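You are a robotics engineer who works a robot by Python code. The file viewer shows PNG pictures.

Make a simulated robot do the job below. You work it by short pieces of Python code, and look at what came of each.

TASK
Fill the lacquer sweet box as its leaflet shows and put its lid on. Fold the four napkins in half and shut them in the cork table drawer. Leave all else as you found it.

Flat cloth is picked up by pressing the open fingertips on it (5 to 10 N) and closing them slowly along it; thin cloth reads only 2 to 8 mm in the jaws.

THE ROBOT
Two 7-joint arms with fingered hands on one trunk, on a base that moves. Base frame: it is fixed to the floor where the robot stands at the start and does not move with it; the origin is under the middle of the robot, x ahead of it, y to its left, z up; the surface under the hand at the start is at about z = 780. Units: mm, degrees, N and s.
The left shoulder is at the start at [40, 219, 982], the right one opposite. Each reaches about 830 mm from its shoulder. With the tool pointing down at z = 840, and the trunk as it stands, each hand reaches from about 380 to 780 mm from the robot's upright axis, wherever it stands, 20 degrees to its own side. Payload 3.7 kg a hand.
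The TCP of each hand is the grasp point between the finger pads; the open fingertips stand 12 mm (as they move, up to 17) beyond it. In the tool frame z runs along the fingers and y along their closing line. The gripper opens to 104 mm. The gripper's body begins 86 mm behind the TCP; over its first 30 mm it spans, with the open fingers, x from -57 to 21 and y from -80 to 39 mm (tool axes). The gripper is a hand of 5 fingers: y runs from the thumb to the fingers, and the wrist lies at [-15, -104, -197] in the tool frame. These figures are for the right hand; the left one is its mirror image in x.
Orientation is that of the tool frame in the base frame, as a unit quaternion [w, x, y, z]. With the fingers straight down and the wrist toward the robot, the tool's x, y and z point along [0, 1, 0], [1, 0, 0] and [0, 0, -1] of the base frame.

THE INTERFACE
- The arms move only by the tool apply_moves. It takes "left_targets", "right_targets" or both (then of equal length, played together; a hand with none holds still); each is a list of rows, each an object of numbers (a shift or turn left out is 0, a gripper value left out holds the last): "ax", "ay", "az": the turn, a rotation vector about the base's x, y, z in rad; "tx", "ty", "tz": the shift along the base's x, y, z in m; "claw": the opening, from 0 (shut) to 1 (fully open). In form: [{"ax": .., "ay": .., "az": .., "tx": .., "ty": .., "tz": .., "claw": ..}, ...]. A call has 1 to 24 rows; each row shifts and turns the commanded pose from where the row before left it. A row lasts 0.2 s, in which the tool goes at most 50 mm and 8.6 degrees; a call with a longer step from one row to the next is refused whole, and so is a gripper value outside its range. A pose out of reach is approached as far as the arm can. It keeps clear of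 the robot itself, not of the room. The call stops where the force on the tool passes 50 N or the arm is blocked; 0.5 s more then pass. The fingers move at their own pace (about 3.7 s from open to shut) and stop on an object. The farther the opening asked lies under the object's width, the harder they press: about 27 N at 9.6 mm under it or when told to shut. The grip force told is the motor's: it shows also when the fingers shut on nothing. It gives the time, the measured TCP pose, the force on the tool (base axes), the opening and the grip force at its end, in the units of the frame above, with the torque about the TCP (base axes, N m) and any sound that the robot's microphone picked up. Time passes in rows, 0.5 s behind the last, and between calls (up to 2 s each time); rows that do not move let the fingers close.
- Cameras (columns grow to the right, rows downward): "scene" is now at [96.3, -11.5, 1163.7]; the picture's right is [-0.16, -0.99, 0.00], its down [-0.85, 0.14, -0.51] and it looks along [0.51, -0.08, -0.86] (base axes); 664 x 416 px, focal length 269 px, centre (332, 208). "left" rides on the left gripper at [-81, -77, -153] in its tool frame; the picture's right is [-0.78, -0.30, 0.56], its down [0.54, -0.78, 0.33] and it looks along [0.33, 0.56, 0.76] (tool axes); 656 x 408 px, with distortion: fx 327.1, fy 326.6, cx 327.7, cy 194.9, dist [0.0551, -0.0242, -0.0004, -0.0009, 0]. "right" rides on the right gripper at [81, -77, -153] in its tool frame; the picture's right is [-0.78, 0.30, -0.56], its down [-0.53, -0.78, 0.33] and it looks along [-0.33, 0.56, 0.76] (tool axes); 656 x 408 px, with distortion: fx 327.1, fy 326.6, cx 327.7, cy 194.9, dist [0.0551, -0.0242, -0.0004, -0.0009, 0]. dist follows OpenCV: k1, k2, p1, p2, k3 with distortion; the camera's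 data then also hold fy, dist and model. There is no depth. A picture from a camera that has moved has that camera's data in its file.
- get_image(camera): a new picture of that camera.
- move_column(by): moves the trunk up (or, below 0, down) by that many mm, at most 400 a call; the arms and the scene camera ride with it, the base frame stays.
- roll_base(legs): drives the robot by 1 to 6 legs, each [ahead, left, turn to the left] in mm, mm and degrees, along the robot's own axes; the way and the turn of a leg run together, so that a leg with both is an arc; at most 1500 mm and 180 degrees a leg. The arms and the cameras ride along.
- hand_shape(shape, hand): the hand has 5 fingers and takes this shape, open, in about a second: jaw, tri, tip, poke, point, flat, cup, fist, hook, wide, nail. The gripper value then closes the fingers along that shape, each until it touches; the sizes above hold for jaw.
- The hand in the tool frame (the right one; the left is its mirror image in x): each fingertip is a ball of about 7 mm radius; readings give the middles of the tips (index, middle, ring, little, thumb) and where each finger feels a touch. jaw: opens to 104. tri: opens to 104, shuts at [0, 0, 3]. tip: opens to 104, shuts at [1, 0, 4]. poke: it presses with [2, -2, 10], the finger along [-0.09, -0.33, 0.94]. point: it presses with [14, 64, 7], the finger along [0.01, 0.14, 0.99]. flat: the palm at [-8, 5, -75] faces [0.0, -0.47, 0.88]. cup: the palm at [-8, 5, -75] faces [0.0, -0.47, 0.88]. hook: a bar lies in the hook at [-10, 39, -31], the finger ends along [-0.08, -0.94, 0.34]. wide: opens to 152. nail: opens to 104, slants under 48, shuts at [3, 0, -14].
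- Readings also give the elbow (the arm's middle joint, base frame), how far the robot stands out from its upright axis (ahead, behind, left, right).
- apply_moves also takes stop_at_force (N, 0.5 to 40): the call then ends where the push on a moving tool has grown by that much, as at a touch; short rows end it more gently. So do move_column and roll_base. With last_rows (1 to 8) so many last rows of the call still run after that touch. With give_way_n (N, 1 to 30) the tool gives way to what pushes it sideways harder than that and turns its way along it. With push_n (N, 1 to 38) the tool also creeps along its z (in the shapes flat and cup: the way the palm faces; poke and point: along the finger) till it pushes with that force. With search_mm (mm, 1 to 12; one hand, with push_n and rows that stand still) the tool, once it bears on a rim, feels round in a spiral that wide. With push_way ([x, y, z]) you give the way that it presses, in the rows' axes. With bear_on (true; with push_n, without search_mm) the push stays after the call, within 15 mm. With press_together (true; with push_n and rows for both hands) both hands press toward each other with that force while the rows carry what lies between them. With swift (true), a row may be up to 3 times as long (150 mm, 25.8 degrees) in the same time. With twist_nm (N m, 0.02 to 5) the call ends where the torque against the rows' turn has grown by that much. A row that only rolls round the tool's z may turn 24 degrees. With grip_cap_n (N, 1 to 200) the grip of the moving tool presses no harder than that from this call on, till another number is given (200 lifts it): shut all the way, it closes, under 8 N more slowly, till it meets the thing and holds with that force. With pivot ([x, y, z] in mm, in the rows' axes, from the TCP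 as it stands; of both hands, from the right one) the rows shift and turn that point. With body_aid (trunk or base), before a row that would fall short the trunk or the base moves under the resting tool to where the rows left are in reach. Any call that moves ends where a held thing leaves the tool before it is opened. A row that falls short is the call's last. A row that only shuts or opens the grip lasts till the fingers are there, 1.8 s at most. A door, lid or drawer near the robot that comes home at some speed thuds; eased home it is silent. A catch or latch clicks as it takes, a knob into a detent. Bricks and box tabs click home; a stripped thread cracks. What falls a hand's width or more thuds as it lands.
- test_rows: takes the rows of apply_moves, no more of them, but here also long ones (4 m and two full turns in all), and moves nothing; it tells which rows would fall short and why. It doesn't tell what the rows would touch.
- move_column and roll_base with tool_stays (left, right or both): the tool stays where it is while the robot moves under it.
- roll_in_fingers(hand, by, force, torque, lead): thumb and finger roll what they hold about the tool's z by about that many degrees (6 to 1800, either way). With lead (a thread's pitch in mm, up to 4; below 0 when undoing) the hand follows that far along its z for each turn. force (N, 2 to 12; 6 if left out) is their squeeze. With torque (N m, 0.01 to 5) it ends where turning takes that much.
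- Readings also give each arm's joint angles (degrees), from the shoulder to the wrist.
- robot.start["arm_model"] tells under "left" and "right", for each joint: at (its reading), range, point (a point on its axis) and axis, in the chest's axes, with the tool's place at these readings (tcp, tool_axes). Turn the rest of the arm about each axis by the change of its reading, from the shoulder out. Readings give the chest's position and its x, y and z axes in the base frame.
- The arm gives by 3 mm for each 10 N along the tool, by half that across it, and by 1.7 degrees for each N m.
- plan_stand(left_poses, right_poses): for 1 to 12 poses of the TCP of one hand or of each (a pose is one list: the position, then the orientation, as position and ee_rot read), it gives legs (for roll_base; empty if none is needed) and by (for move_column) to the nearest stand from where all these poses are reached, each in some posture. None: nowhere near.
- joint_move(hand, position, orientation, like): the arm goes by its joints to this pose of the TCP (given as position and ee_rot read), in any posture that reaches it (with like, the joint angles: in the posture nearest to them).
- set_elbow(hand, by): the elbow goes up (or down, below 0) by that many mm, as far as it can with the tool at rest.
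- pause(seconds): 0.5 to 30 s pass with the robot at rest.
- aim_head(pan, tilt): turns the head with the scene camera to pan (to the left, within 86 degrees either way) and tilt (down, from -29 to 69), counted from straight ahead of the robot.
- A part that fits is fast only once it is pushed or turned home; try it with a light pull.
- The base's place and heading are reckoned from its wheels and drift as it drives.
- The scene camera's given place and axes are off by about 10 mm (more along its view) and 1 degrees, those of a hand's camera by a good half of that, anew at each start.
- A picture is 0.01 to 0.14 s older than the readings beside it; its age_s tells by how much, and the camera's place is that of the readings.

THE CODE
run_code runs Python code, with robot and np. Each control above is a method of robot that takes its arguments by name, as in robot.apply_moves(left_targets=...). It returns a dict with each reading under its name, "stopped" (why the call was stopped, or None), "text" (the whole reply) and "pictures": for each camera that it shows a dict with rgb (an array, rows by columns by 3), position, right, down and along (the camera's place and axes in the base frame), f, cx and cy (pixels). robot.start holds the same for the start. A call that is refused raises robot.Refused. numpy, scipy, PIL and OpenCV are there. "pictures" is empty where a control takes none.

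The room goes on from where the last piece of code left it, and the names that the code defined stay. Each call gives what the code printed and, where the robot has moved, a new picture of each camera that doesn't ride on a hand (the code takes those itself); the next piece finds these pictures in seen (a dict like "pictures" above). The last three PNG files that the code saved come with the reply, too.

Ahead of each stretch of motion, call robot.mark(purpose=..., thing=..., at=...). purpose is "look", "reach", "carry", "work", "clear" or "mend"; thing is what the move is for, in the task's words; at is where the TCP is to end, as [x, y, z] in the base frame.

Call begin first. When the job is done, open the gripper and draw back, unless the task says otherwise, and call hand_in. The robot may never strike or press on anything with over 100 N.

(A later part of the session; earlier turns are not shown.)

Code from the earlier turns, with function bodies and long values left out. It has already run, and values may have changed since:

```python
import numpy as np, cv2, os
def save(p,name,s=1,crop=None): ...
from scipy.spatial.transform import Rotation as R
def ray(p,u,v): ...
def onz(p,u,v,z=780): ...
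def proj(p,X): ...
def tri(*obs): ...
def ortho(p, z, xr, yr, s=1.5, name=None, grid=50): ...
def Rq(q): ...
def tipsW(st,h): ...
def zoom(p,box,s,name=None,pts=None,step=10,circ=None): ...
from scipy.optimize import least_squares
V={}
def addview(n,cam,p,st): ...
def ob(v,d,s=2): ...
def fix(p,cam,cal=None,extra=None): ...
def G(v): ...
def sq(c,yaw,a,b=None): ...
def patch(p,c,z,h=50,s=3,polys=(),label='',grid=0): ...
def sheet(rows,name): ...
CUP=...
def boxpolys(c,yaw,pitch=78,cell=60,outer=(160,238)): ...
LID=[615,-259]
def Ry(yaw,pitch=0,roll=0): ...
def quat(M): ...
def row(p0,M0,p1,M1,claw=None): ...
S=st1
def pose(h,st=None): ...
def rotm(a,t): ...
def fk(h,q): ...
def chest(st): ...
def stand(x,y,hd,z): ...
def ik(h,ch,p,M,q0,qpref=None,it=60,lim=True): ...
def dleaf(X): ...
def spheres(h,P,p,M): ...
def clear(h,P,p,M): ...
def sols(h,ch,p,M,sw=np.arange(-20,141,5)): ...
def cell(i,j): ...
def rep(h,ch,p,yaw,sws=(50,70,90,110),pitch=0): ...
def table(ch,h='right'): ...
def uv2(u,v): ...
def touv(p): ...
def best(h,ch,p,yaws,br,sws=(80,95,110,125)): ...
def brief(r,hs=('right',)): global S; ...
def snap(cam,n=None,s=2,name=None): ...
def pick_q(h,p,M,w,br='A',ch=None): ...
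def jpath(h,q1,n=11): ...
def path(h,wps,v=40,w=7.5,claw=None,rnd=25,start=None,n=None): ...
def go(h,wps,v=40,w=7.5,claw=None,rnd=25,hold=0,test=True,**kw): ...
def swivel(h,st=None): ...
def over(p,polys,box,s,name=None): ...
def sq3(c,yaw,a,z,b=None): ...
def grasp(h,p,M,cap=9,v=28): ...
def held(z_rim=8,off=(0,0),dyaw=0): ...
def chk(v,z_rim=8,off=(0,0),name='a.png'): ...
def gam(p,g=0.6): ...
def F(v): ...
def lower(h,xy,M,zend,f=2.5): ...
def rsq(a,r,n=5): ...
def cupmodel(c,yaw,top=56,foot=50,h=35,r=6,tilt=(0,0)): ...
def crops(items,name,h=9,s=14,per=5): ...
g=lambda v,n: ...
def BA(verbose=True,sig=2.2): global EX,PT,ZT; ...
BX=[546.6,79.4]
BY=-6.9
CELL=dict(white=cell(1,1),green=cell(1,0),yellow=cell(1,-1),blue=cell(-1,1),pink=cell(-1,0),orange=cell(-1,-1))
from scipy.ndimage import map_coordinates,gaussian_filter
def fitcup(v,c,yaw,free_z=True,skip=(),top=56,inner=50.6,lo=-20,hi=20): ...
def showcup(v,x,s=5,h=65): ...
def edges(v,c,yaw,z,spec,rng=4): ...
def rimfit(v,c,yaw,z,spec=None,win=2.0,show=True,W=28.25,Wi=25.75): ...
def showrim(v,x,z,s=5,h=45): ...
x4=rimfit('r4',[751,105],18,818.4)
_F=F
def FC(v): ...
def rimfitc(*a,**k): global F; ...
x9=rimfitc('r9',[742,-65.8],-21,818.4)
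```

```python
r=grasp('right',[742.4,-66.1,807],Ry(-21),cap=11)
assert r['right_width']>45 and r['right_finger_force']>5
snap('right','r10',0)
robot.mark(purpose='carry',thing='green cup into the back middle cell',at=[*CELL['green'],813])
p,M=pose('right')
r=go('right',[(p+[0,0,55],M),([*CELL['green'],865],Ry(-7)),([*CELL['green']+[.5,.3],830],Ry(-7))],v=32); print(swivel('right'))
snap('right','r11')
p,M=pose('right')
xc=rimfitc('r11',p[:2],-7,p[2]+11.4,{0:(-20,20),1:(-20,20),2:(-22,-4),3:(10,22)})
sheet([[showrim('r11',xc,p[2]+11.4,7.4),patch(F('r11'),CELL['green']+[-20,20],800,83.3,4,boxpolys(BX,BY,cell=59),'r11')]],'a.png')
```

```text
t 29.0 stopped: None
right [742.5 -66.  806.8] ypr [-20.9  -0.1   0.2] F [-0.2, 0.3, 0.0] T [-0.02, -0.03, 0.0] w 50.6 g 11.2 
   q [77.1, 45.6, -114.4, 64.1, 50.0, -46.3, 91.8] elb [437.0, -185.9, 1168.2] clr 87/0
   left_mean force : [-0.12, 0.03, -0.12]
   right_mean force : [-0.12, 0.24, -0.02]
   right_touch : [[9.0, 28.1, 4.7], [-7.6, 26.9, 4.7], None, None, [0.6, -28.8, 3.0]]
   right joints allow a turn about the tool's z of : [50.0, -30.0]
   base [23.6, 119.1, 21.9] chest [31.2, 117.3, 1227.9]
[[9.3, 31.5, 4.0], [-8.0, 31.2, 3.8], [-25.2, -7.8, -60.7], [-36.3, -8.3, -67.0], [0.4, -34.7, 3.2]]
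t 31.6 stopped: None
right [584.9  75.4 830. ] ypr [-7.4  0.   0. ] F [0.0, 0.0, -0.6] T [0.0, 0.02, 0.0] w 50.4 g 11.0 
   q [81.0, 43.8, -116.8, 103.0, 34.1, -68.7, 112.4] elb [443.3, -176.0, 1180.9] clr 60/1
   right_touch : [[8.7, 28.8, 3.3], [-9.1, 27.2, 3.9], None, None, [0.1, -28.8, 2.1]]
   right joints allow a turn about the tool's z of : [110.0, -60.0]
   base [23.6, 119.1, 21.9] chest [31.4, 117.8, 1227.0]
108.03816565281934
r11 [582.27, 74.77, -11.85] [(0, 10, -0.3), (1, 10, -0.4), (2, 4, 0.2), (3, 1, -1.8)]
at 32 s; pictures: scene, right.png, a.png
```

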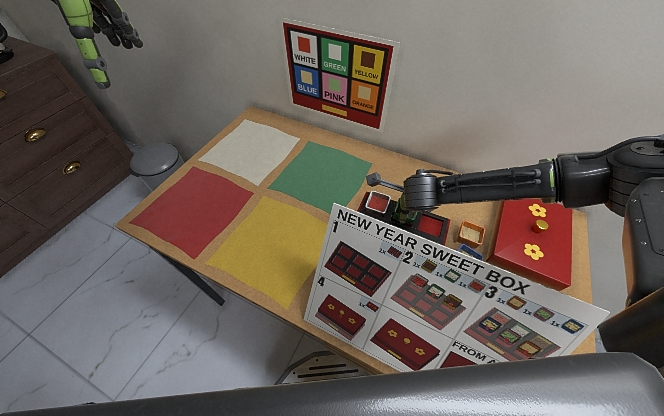

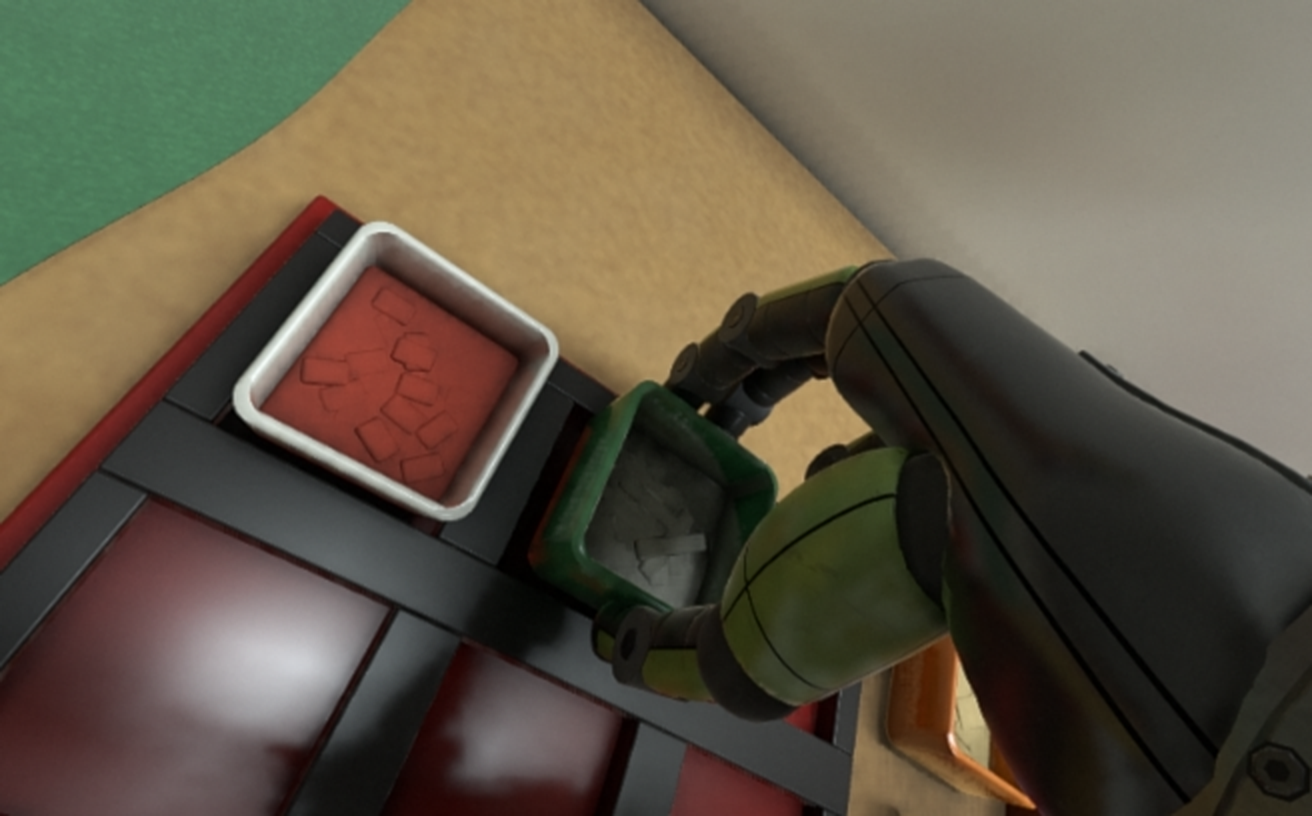

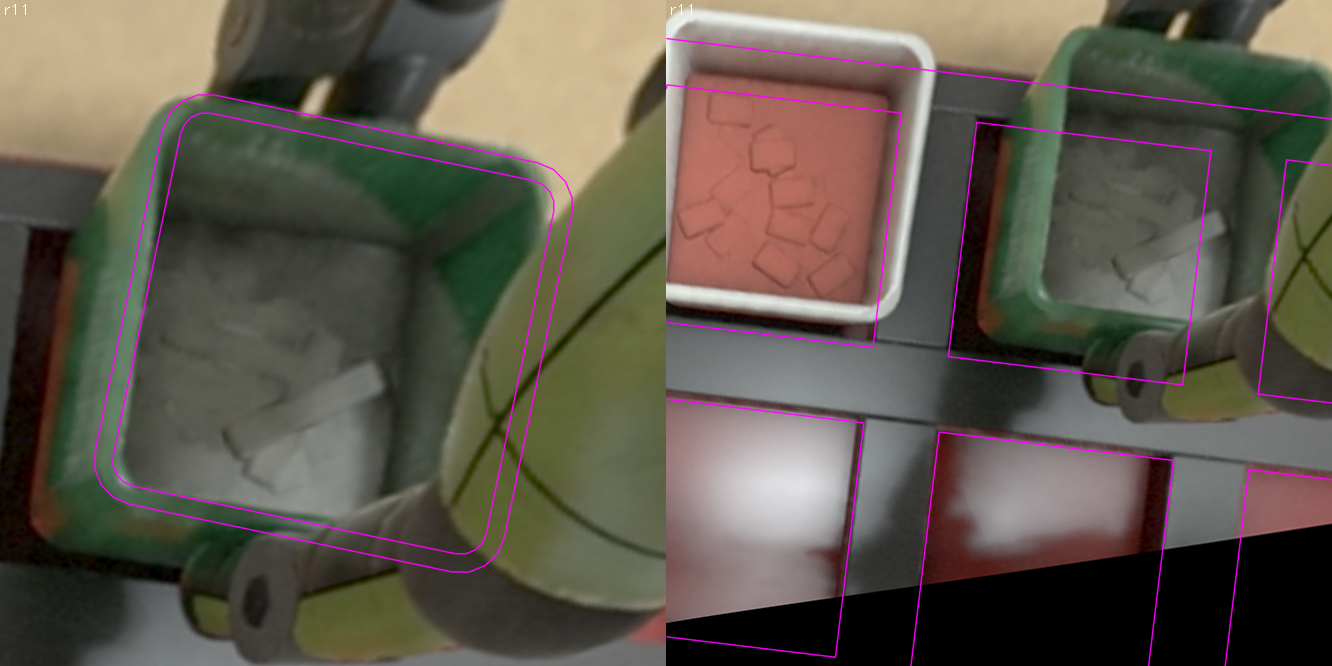

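```python
def toolcam(v):
    p=F(v); t,M=pose('right',V[v][2]); R0=M@Ry(0).T  # frame with x along tool y, y along tool x, z up
    q=dict(p); q['position']=R0.T@(p['position']-t)
    for k in ('right','down','along'): q[k]=R0.T@p[k]
    return q
def inhand(v,x=(0,0,0),z=11.6,s=7):
    Rm=R.from_euler('z',x[2],degrees=True).as_matrix()[:2,:2]
    return patch(toolcam(v),(0,0),z,45,s,[rsq(56.5,6)@Rm.T+x[:2],rsq(51.5,3.5)@Rm.T+x[:2]],v)
sheet([[inhand('r10',(-.5,0,0)),inhand('r11',(-.5,0,0))],[inhand('r5',(-.7,.85,1.6),12.3),inhand('r7',(-.7,.85,1.6),12.3)]],'a.png')
```

```text
at 32 s; pictures: a.png
```

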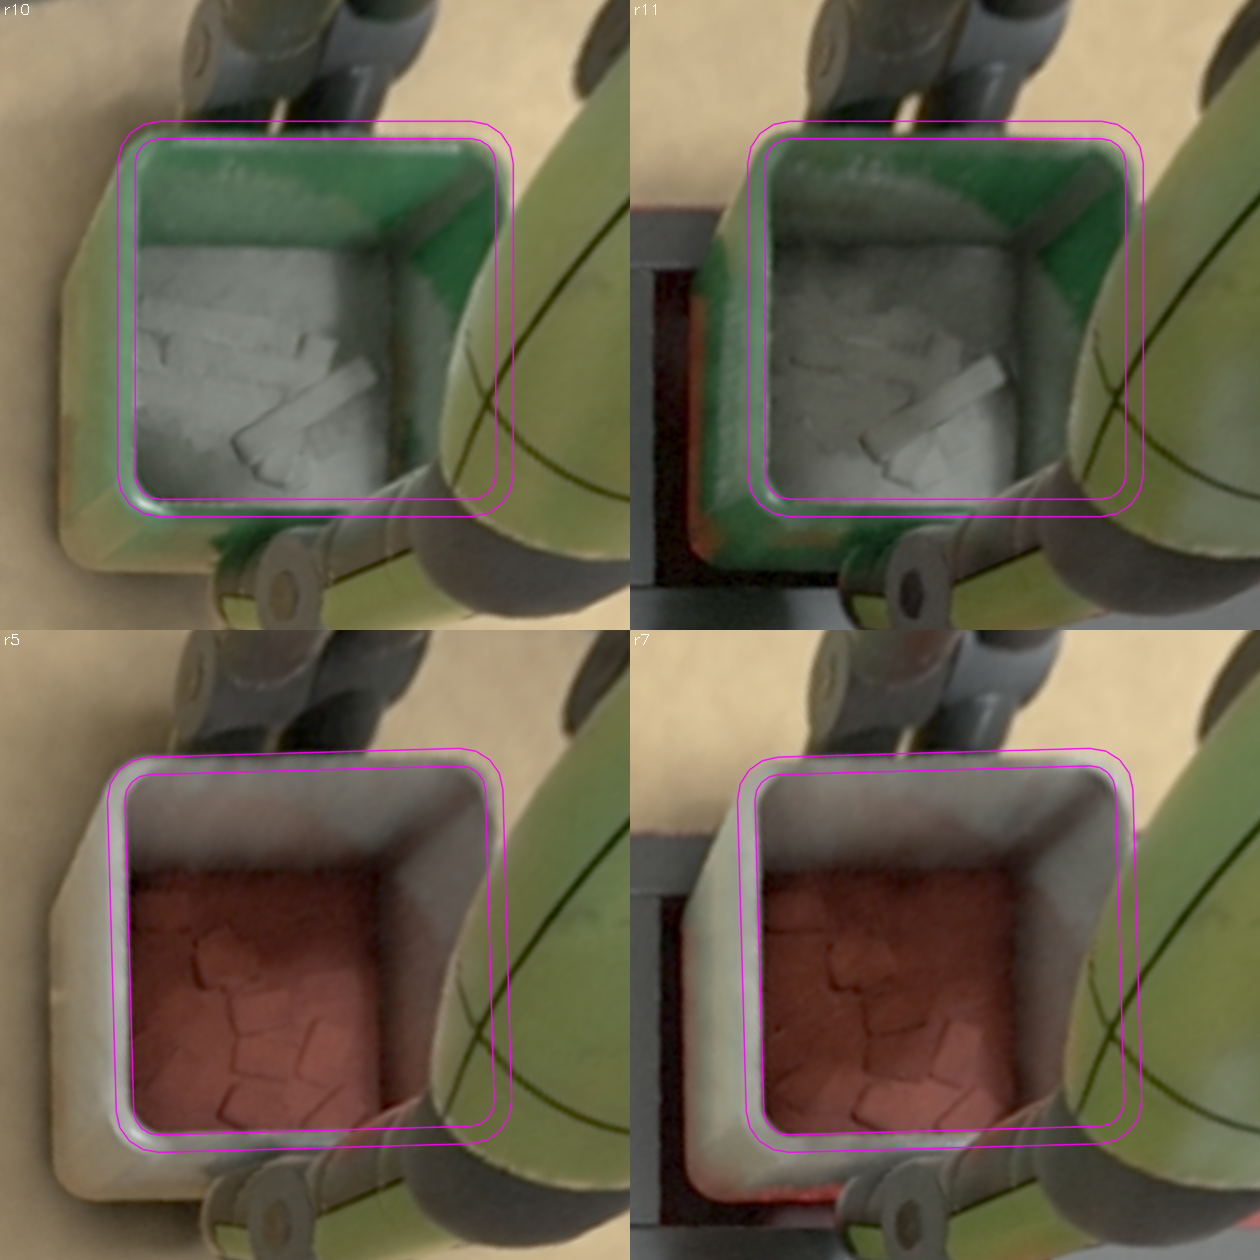

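```python
def lower(h,xy,M,zend,f=2.5,dz=3):
    p,M0=pose(h); rows=[row(p,M0,[*xy,p[2]-dz],M)]; z=p[2]-dz
    while z>zend+.01:
        d=min(3.0,z-zend); rows.append(dict(tz=-d/1000)); z-=d
    return brief(robot.apply_moves(**{h+'_targets':rows},stop_at_force=f),(h,))
r=lower('right',[587.9,74.4],Ry(-6.3),808,dz=2)
p=snap('right','r12')
```

```text
t 33.7 stopped: stopped in row 8 (right hand): the force on the tool changed by as much as was asked; the commanded pose now lies on the row's line, as far along as the tool got
right [588.4  75.1 813.8] ypr [-6.2  0.   0. ] F [-0.2, 0.1, 0.3] T [0.02, -0.05, 0.03] w 50.4 g 10.9 
   q [78.8, 43.3, -116.8, 100.4, 32.3, -66.1, 111.7] elb [442.2, -174.1, 1172.1] clr 63/1
   right_touch : [[8.4, 28.0, 4.2], [-8.9, 27.4, 3.6], None, None, [-0.3, -29.4, 2.7]]
   right joints allow a turn about the tool's z of : [120.0, -60.0]
   stopped in row 8 (right hand) : the force on the tool changed by as much as was asked; the commanded pose now lies on the row's line, as far along as the tool got
   base [23.6, 119.1, 21.9] chest [31.0, 118.0, 1227.0]
at 34 s; pictures: scene, right.png
```

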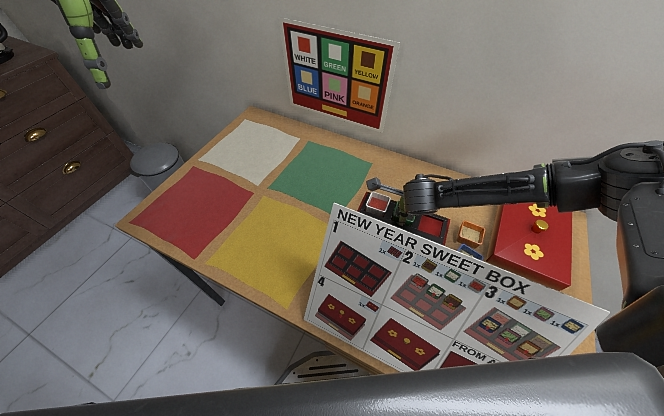

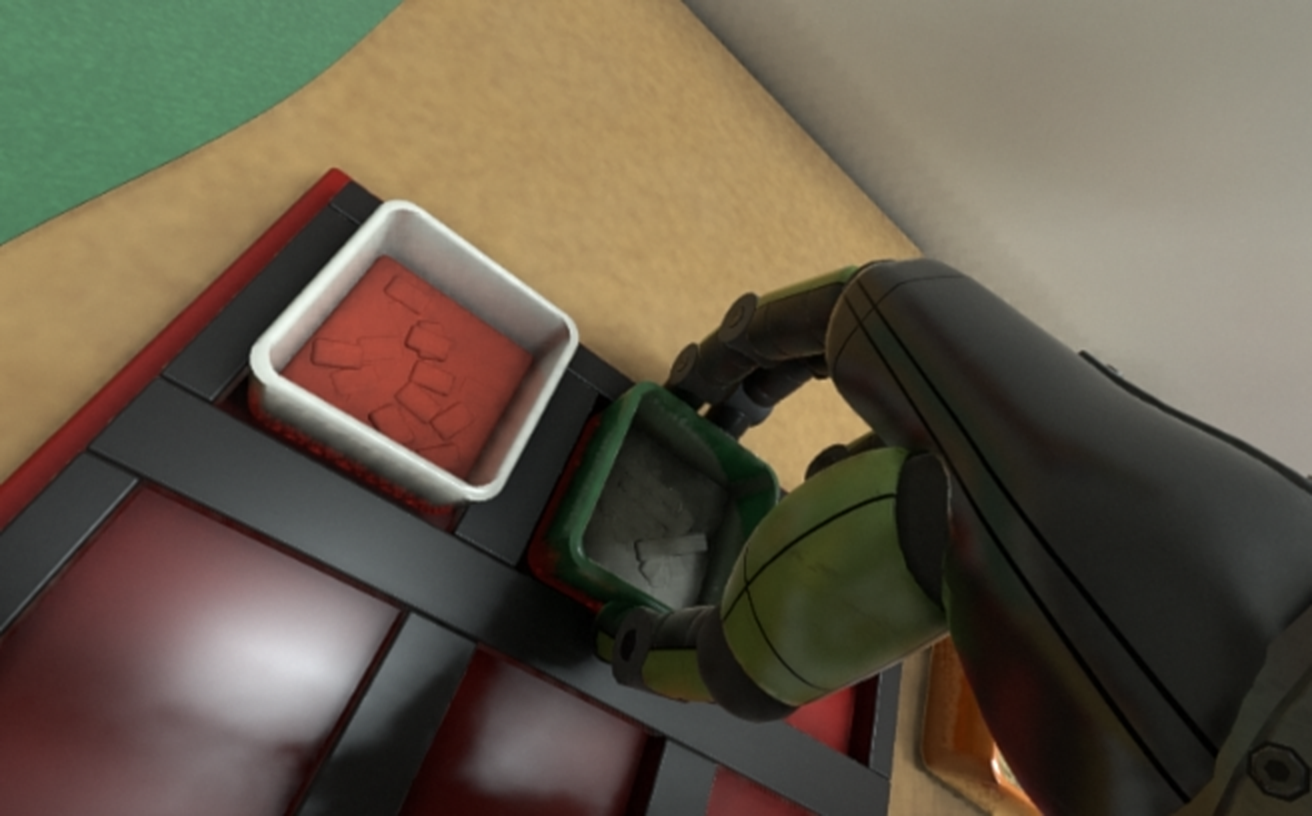

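```python
xs=[rimfit(v,CELL['white']+[1,0],-7,825.4,win=2.5) for v in ('r11','r12')]
print(CELL['white'])
sheet([[showrim('r11',[*CELL['white']+[1,0],-6.9],825.4,6,50),showrim('r12',xs[1],825.4,6,50)],[patch(F(v),CELL['white'],800,50,6,boxpolys(BX,BY,cell=59),v) for v in ('r11','r12')]],'a.png')
```

```text
r11 [597.96, 151.19, -6.54] [(0, 10, 0.0), (1, 10, 1.0), (2, 9, -0.1), (3, 10, 1.2)]
r12 [596.53, 150.77, -6.95] [(0, 10, -0.3), (1, 10, 0.1), (2, 10, -0.3), (3, 10, 0.1)]
[594.7 152.1]
at 34 s; pictures: a.png
```

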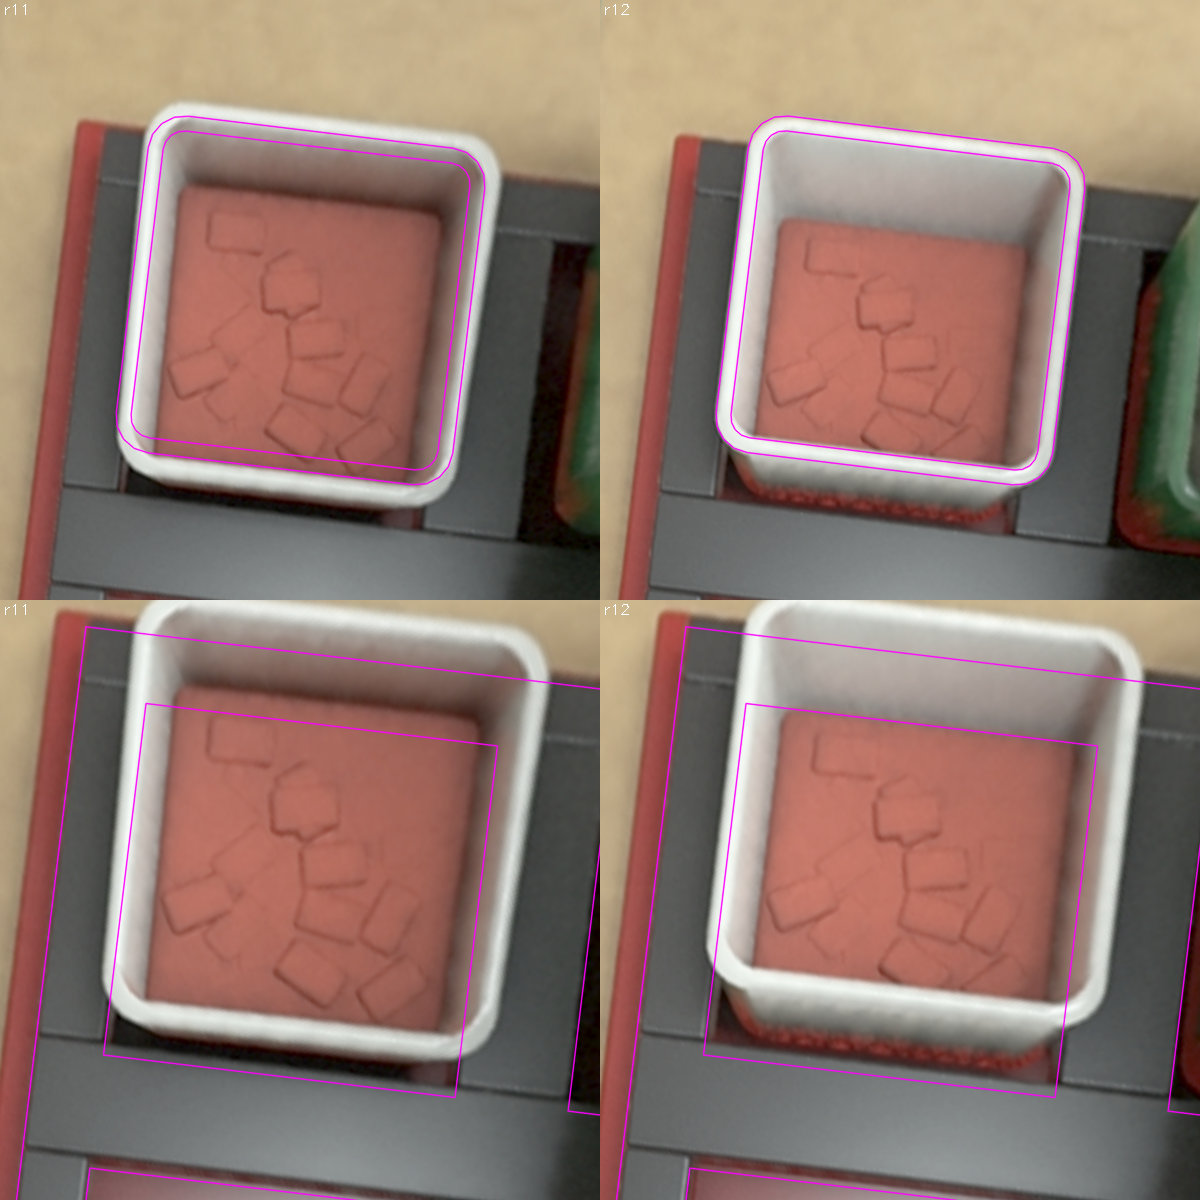

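```python
J2=[('py',[426,-225,807],[45,135]),('qy',[*CELL['yellow'],814],[-7,83]),('pp',[298,-270,807],[-43,47,137]),('qp',[*CELL['pink'],814],[83]),('pb',[491,-98,807],[64,154]),('qb',[*CELL['blue'],814],[83]),('po',[571,-108,807],[-10,80]),('qo',[*CELL['orange'],814],[83]),('pl',[*LID,845],[-10]),('ql',[*BX,852],[84.5])]
for s in ((15,70,5,1230),(20,60,-3,1230)):
  ch=stand(*s); print(s,touv(s))
  for n,p,ys in J2:
    for y in ys:
        o=[]
        for w,q,m,P in sols('right',ch,p,Ry(y),(90,110)):
            if q[0]>-30 and q[5]<0: o.append('%d %s clr %d/%d'%(w,np.round(q).astype(int),*clear('right',P,p,Ry(y))))
        print(n,y,' | '.join(o))
```

```text
(15, 70, 5, 1230) [ 3.2 71.5]
py 45 90 [  1  69 -28 105  75 -36 -23] clr 12/3 | 110 [ 47  78 -85 105  81 -20 -16] clr 12/3
py 135 90 [  51   55  -73   73  107  -86 -119] clr 99/1 | 110 [  71   55 -105   73  124  -75 -125] clr 109/1
qy -7 90 [ 67  28 -97  85  30 -66  90] clr 17/1 | 110 [  81   24 -119   85   38  -58  103] clr 45/1
qy 83 90 [ 66  29 -90  58 113 -48 -65] clr 37/1 | 110 [  77   27 -112   58  136  -40  -73] clr 69/1
pp -43 90 [-30  64 -20 135  -1 -83 105] clr -18/3 | 110 [  7  78 -65 135   2 -83 124] clr -18/3
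pp 47 
pp 137 90 [   7   69  -32   99   98  -87 -118] clr 63/2 | 110 [  50   77  -87   99  111  -72 -122] clr 63/2
qp 83 90 [ 67  27 -95  76  96 -39 -39] clr 25/1 | 110 [  80   23 -117   76  118  -26  -46] clr 53/3
pb 64 90 [ 51  55 -79  93  86 -37 -31] clr 40/1 | 110 [  75   53 -113   93  101  -22  -33] clr 48/3
pb 154 90 [  66   28  -88   52  109  -91 -129] clr 34/1 | 110 [  75   27 -111   52  127  -83 -133] clr 63/1
qb 83 90 [ 69  13 -98  65  98 -38 -37] clr 25/0 | 110 [  79   10 -117   65  121  -27  -43] clr 50/3
po -10 90 [ 61  43 -91  91  28 -61  84] clr 12/1 | 110 [  78   39 -117   91   33  -54  100] clr 40/1
po 80 90 [ 62  40 -83  60 115 -52 -74] clr 63/1 | 110 [  74   39 -109   60  137  -44  -82] clr 82/1
qo 83 90 [ 63  39 -91  83  98 -41 -46] clr 27/1 | 110 [  79   36 -116   83  119  -28  -54] clr 55/3
pl -10 90 [ 58  56 -77  81  43 -48  57] clr 93/1 | 110 [  80   55 -111   81   47  -39   70] clr 106/1
ql 84.5 90 [ 71  25 -93  69 105 -45 -48] clr 50/1 | 110 [  83   22 -115   69  128  -35  -56] clr 71/3
(20, 60, -3, 1230) [ 9.8 62.5]
py 45 90 [ 33  65 -62 102  75 -35 -20] clr 12/3 | 110 [  69   66 -108  102   80  -20  -12] clr 12/3
py 135 90 [  60   43  -83   67  109  -86 -120] clr 97/1 | 110 [  75   42 -110   67  126  -76 -125] clr 105/1
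qy -7 90 [  69   16 -100   77   33  -63   87] clr 9/1 | 110 [  80   12 -119   77   42  -55   99] clr 36/1
qy 83 90 [ 69  14 -93  46 118 -51 -71] clr 23/1 | 110 [  76   12 -114   46  141  -45  -78] clr 51/1
pp -43 90 [ 11  67 -61 132   3 -86 111] clr -18/3 | 110 [  59   68 -115  132    8  -84  130] clr -18/3
pp 47 110 [-24  81 -19 117  81 -23 -33] clr 75/2
pp 137 90 [  36   63  -63   95  100  -86 -117] clr 63/2 | 110 [  69   65 -106   95  114  -71 -121] clr 63/2
qp 83 90 [ 69  14 -98  67 102 -40 -45] clr 16/1 | 110 [  79   11 -117   67  125  -30  -53] clr 49/1
pb 64 90 [ 60  43 -89  87  89 -37 -33] clr 39/1 | 110 [  78   41 -115   87  106  -23  -37] clr 47/1
pb 154 90 [  68   12  -92   38  110  -94 -134] clr 19/1 | 110 [  74   11 -113   38  128  -88 -137] clr 42/1
qb 83 90 [  69    0 -100   53  106  -40  -45] clr 14/1 | 110 [  78   -3 -118   53  130  -32  -53] clr 39/1
po -10 90 [ 65  31 -96  84  30 -60  83] clr 7/1 | 110 [  79   27 -118   84   37  -52   97] clr 33/1
po 80 90 [ 66  26 -89  50 118 -54 -77] clr 51/1 | 110 [  75   25 -111   50  141  -48  -84] clr 68/1
qo 83 90 [ 67  26 -95  75 102 -42 -50] clr 19/1 | 110 [  80   23 -117   75  125  -31  -59] clr 49/1
pl -10 90 [ 65  44 -86  75  45 -48  56] clr 91/1 | 110 [  81   42 -113   75   51  -38   68] clr 103/1
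ql 84.5 90 [ 73  11 -96  58 110 -47 -54] clr 41/1 | 110 [  82    8 -115   58  133  -39  -61] clr 71/3
at 34 s; pictures: none, as the robot has not moved
```

```python
def release(h='right',c=0.62):
    return brief(robot.apply_moves(**{h+'_targets':[dict(claw=c)]}),(h,))
robot.mark(purpose='clear',thing='green cup',at=[590,60,900])
release()
p,M=pose('right')
r=go('right',[(p+[0,0,45],M),([600,60,915],Ry(25))],claw=lambda t:0.62 if t<0.3 else 0.74)
snap('right','r13')
def leg_to(x,y,hd):
    bx,by,bh=S['robot x, y, heading']; th=hd-bh; m=np.radians(bh+th/2); d=np.array([x-bx,y-by]); k=np.sinc(np.radians(th/2)/np.pi)
    return [float((d@[np.cos(m),np.sin(m)])/k),float((d@[-np.sin(m),np.cos(m)])/k),float(th)]
robot.mark(purpose='reach',thing='yellow cup of sweets',at=[426,-225,812])
r=brief(robot.roll_base(legs=[leg_to(15,70,5)])); print(swivel('right'))
snap('right','r14',2,'r14.png');
```

```text
t 35.0 stopped: None
right [588.3  74.7 813.6] ypr [-6.2  0.   0. ] F [-0.2, -0.1, 0.1] T [0.01, -0.02, 0.03] w 65.7 g 0.1 
   q [78.8, 43.3, -116.8, 100.4, 32.3, -66.1, 111.7] elb [442.2, -174.1, 1172.1] clr 63/1
   left_mean force : [0.02, 0.16, -0.06]
   right_mean force : [-0.16, 0.05, 0.44]
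   right joints allow a turn about the tool's z of : [120.0, -60.0]
   base [23.6, 119.1, 21.9] chest [31.0, 117.8, 1227.0]
t 36.9 stopped: None
right [600.3  59.7 915.6] ypr [25.2 -0.1  0.2] F [-0.2, 0.0, -0.5] T [0.03, -0.05, -0.03] w 77.5 g 0.1 
   q [95.0, 58.9, -118.6, 109.0, 46.0, -45.7, 69.8] elb [411.1, -249.3, 1234.0] clr 92/3
   right joints allow a turn about the tool's z of : [140.0, -20.0]
   base [23.6, 119.1, 21.9] chest [30.9, 117.3, 1227.5]
t 38.7 stopped: None
right [ 551.5 -149.2  915. ] ypr [ 8.9 -0.1  0.2] F [-0.2, 0.1, 0.0] T [-0.02, -0.04, -0.01] w 77.5 g 0.0 
   q [95.0, 58.8, -118.6, 109.1, 45.9, -45.7, 69.8] elb [283.0, -390.9, 1234.0] clr 87/1
   base [19.2, 65.8, 5.2] chest [22.0, 67.2, 1227.5]
107.67152162059102
at 39 s; pictures: scene, right.png, r14.png
```

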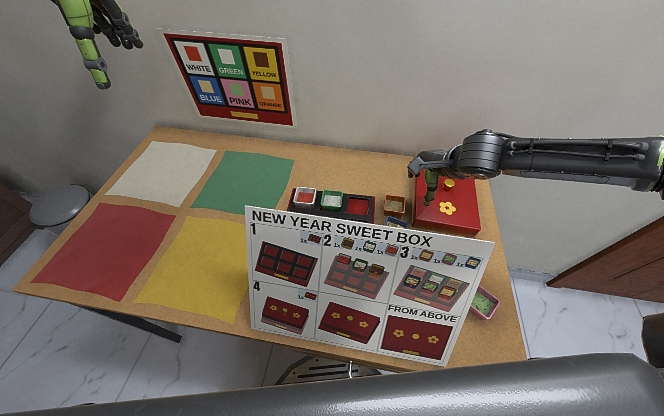

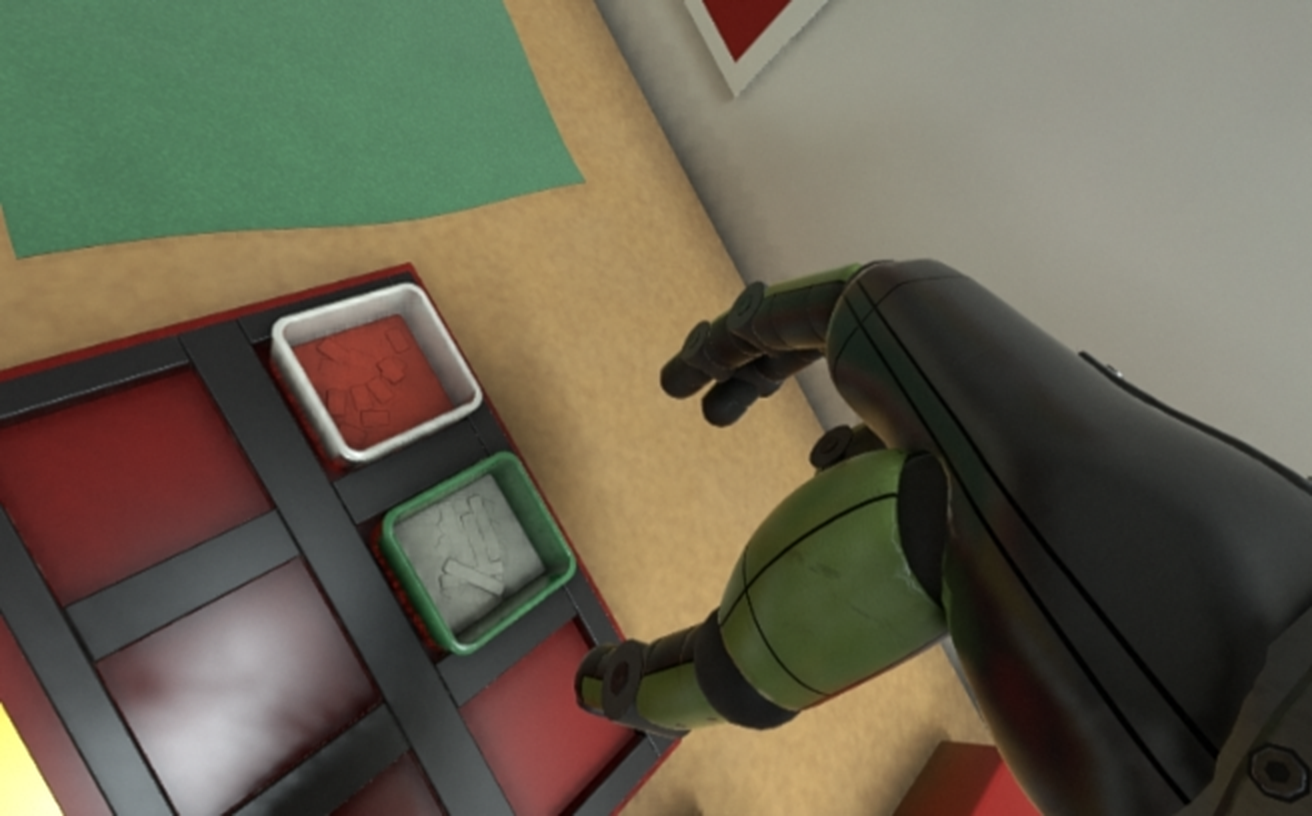

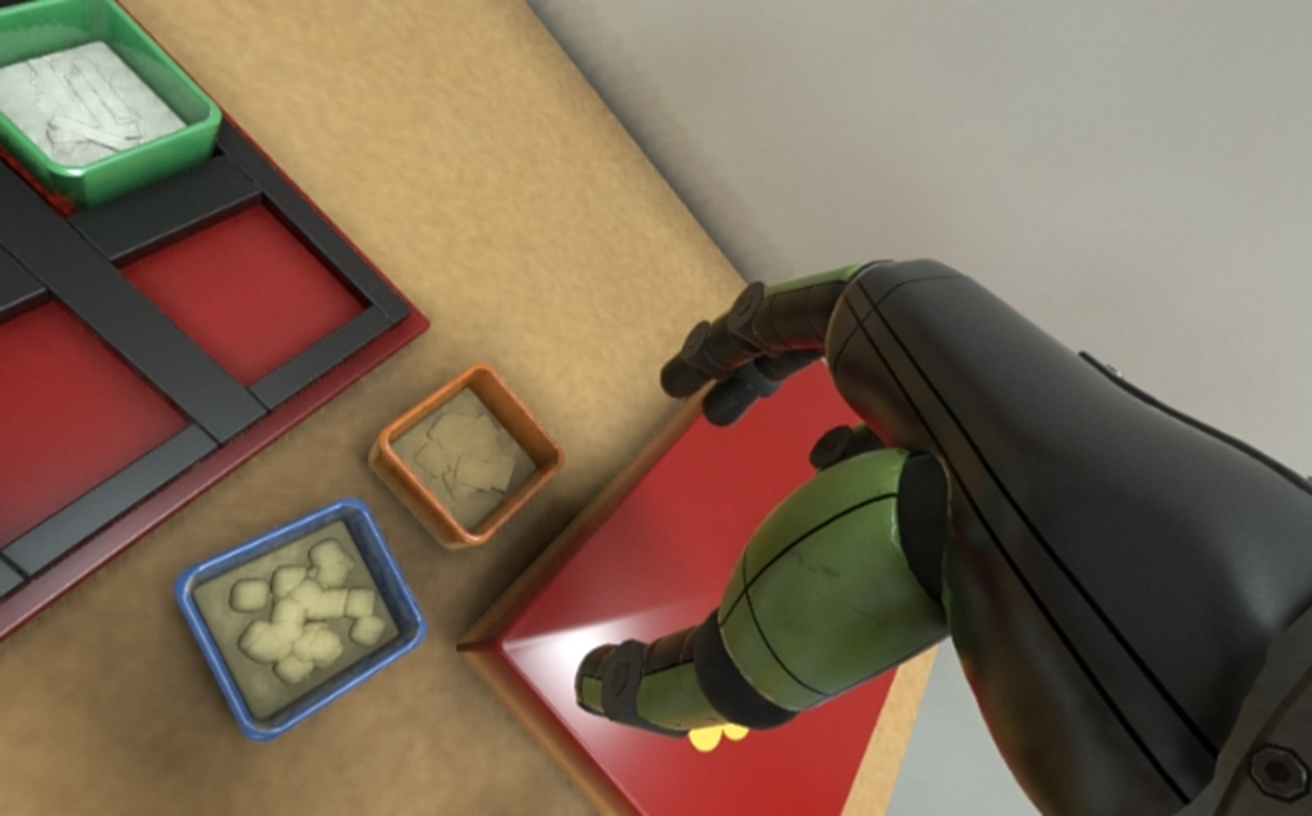

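```python
def pred(h,wps,v=40,w=7.5,rnd=25,sw=None,br='A'):
    _,ps_=path(h,wps,v,w,rnd=rnd); sw=swivel(h) if sw is None else sw; o=[]
    for p,M in ps_:
        c=[]
        for d in (-12,0):
            s=[x for x in sols(h,chest(S),p,M,[sw+d]) if x[1][0]>-40 and (x[1][5]<0)==(br=='A')]
            c.append(int(clear(h,s[0][3],p,M)[0]) if s else None)
        o.append(tuple(c))
    print('clearance',o); return min(x[1] if x[1] is not None else -99 for x in o)
wps=[([490,-205,915],Ry(85)),([427,-225,872],Ry(135))]
if pred('right',wps,w=8.2)>30:
    r=go('right',wps,w=8.2,claw=0.72); print(swivel('right'))
    snap('right','r15')
    xy=rimfitc('r15',CUP['yellow'][:2],45,818.4,win=3.5); xy=rimfitc('r15',xy[:2],xy[2],818.4)
    sheet([[showrim('r15',xy,818.4)]],'a.png')
```

```text
clearance [(79, 83), (73, 73), (64, 64), (58, 58), (54, 54), (52, 52), (52, 52), (58, 58), (69, 69), (83, 83), (94, 94), (105, 105), (116, 116), (120, 120), (115, 115), (110, 110), (108, 108)]
t 42.6 stopped: None
right [ 427.3 -224.9  871.8] ypr [135.2  -0.2  -0.1] F [-0.3, 0.1, 0.3] T [-0.02, -0.05, 0.01] w 75.6 g 0.0 
   q [82.1, 61.6, -108.6, 84.4, 124.9, -78.5, -118.1] elb [269.9, -400.1, 1198.0] clr 108/2
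   right joints allow a turn about the tool's z of : [80.0, -90.0]
   base [19.2, 65.8, 5.2] chest [22.4, 67.7, 1227.1]
107.57571949114038
r15 [428.04, -224.12, 43.88] [(0, 10, -2.0), (1, 0, None), (2, 10, -2.3), (3, 10, -0.0)]
r15 [429.84, -223.25, 44.68] [(0, 10, -0.2), (1, 9, -0.4), (2, 10, -0.3), (3, 10, -0.6)]
at 43 s; pictures: scene, right.png, a.png
```

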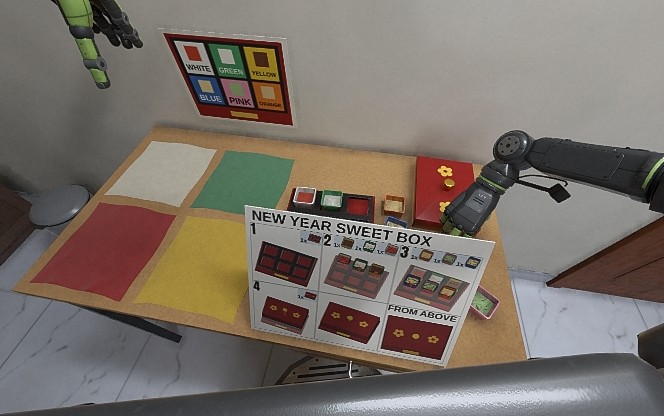

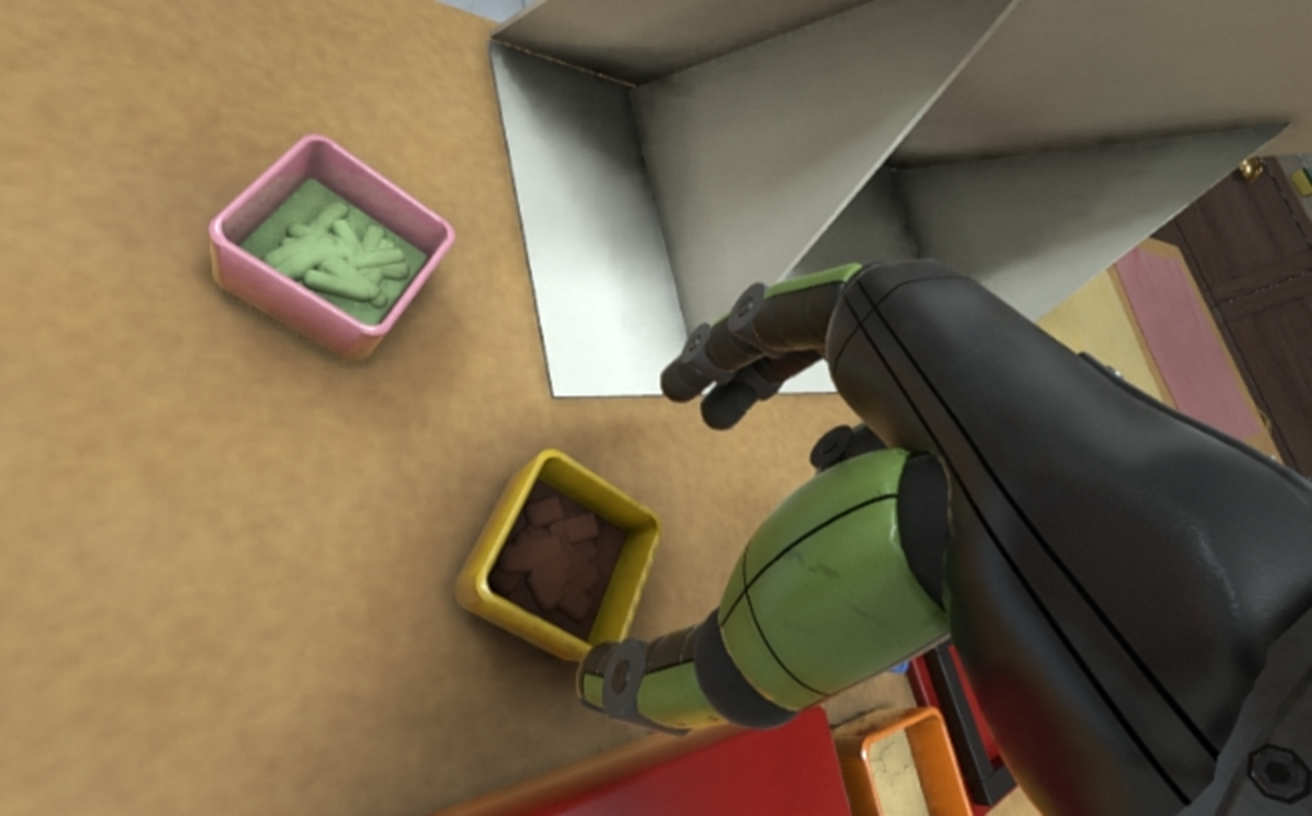

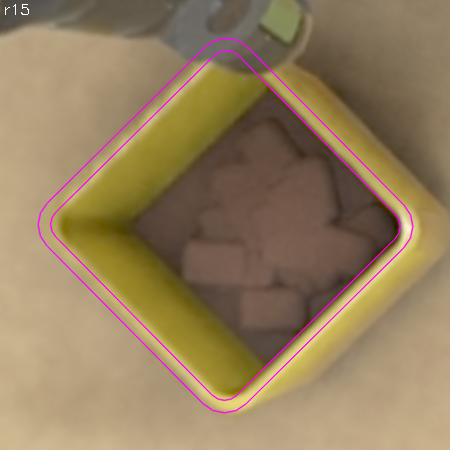

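```python
def rimfitz(v,c,yaw,z,spec=None,win=2.0,chroma=True,W=28.25,Wi=25.75):
    p=(FC if chroma else _F)(v); im=np.asarray(p['rgb']).astype(float); cam=np.array(p['position']); x=np.array([c[0],c[1],yaw,z],float)
    spec=spec or {k:(-20,20) for k in range(4)}
    for itn in range(6):
        A=[];b=[];info=[]
        for k,(lo,hi) in spec.items():
            a=np.radians(x[2]+90*k); n=np.array([np.cos(a),np.sin(a),0]); e=np.array([-n[1],n[0],0]); C=np.array([x[0],x[1],x[3]])
            d0=Wi if (cam-C)@n>28 else W; rr=[]
            for t in np.arange(lo+2,hi-1.9,4):
                ds=np.arange(-win,win+.01,.1); X=C+(d0+ds)[:,None,None]*n+np.linspace(t-2,t+2,7)[None,:,None]*e
                uv=proj(p,X.reshape(-1,3)); I=np.stack([map_coordinates(im[...,j],[uv[:,1],uv[:,0]],order=3,mode='nearest') for j in range(3)],1).reshape(len(ds),-1,3).mean(1)
                g_=np.linalg.norm(np.gradient(I,axis=0),axis=1); i=g_.argmax()
                if 0<i<len(ds)-1: A.append([n[0],n[1],-t*np.pi/180,((C+d0*n-cam)@n)/(cam[2]-C[2])]); b.append(ds[i]); rr.append(ds[i])
            info.append((k,len(rr),round(float(np.median(rr)),1) if rr else None))
        A=np.array(A);b=np.array(b); x+=least_squares(lambda d:np.r_[A@d-b,(x[3]+d[3]-z)*0.15],np.zeros(4),loss='soft_l1',f_scale=.3).x
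    print(v,np.round(x,2).tolist(),info); return x
print(rimfitz('r9',[742,-66],-21,818.4), rimfitz('r4',[751,105],18,818.4,chroma=False))
xy=rimfitz('r15',xy[:2],xy[2],818.4)
xp=rimfitz('r15',[300,-268],-43,817,win=4); xp=rimfitz('r15',xp[:2],xp[2],817)
sheet([[showrim('r15',xy[:3],xy[3]),showrim('r15',xp[:3],xp[3])]],'a.png')
```

```text
r9 [742.24, -66.45, -21.26, 817.55] [(0, 10, -0.1), (1, 10, 0.2), (2, 10, -0.1), (3, 8, 0.2)]
r4 [751.57, 104.81, 18.46, 818.0] [(0, 10, 0.1), (1, 10, 0.0), (2, 10, 0.1), (3, 8, -0.0)]
[742.2 -66.4 -21.3 817.6] [751.6 104.8  18.5 818. ]
r15 [429.93, -221.48, 44.18, 815.45] [(0, 10, 0.2), (1, 8, -0.1), (2, 10, 0.1), (3, 10, -0.2)]
r15 [302.24, -267.79, -44.89, 811.71] [(0, 10, 0.0), (1, 10, -0.1), (2, 10, 0.1), (3, 10, -0.0)]
r15 [307.72, -273.15, -43.64, 812.41] [(0, 7, 0.5), (1, 10, -0.2), (2, 10, 0.3), (3, 10, -0.2)]
at 43 s; pictures: a.png
```

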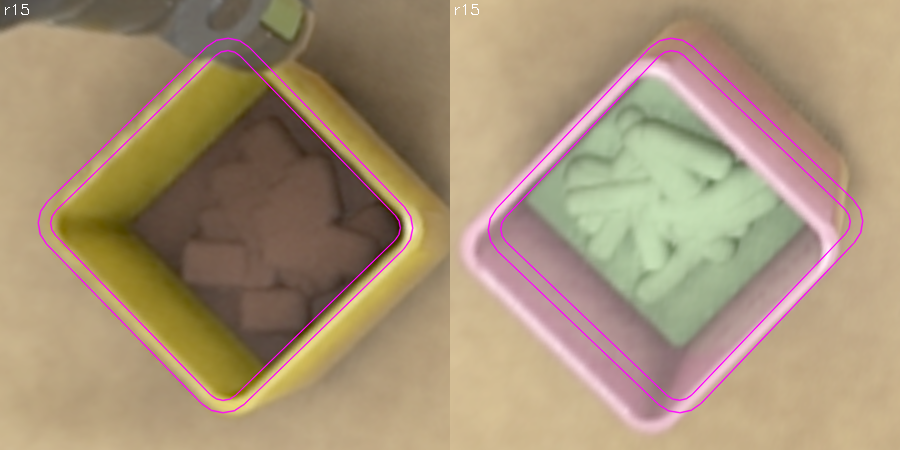

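```python
CUP['pink']=[302.5,-268,-44.9]
r=grasp('right',[429.2,-220.8,809],Ry(134.3),cap=11)
assert r['right_width']>45 and r['right_finger_force']>5
snap('right','r16',0)
robot.mark(purpose='carry',thing='yellow cup into the back right cell',at=[*CELL['yellow'],818])
p,M=pose('right')
wps=[(p+[0,0,65],M),([*CELL['yellow']+[0,-8],880],Ry(83)),([*CELL['yellow']+[0,-1],838],Ry(83))]
if pred('right',wps,v=35)>30:
    r=go('right',wps,v=35); print(swivel('right'),r['right_fingertips'])
    snap('right','r17')
    sheet([[inhand('r17',(-1,0,0),6.5,7.4),patch(F('r17'),CELL['yellow']+[-25,10],800,83.3,4,boxpolys(BX,BY,cell=59),'r17')]],'a.png')
```

```text
t 45.2 stopped: None
right [ 428.6 -220.4  808.9] ypr [134.1   0.3   0.1] F [-0.1, 0.1, 0.1] T [-0.01, -0.01, 0.01] w 50.2 g 10.6 
   q [75.1, 56.5, -110.4, 77.5, 125.6, -71.7, -122.6] elb [286.0, -381.9, 1172.1] clr 112/1
   left_mean force : [-0.04, -0.17, -0.02]
   right_mean force : [-0.11, 0.13, 0.16]
   right_touch : [[9.3, 26.3, 4.0], [-7.9, 27.2, 4.3], None, None, [-0.3, -30.9, 2.7]]
   right joints allow a turn about the tool's z of : [80.0, -90.0]
   base [19.2, 65.8, 5.2] chest [22.4, 67.7, 1227.1]
[[8.7, 31.5, 4.5], [-7.6, 30.5, 4.5], [-25.3, -6.7, -62.2], [-36.0, -8.1, -68.1], [0.3, -36.2, 2.7]]
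clearance [(111, 117), (116, 116), (115, 115), (115, 115), (102, 102), (96, 96), (97, 97), (99, 99), (102, 102), (97, 105), (83, 102), (74, 92)]
t 48.2 stopped: None
right [576.1  -2.5 838.3] ypr [82.9 -0.2 -0.1] F [-0.4, 0.1, -0.6] T [-0.02, -0.06, -0.01] w 50.6 g 11.4 
   q [78.5, 31.7, -108.3, 66.7, 128.0, -40.2, -65.2] elb [366.0, -271.1, 1166.2] clr 83/1
   right_touch : [[9.3, 26.0, 2.9], [-8.0, 26.7, 4.2], None, None, [0.1, -31.3, 3.1]]
   right joints allow a turn about the tool's z of : [20.0, -40.0]
   base [19.2, 65.8, 5.2] chest [23.0, 68.8, 1227.7]
105.8781093965741 [[8.7, 31.5, 4.5], [-7.6, 30.5, 4.5], [-25.3, -5.6, -65.5], [-36.6, -5.2, -71.1], [0.3, -36.2, 2.7]]
at 48 s; pictures: scene, right.png, a.png
```

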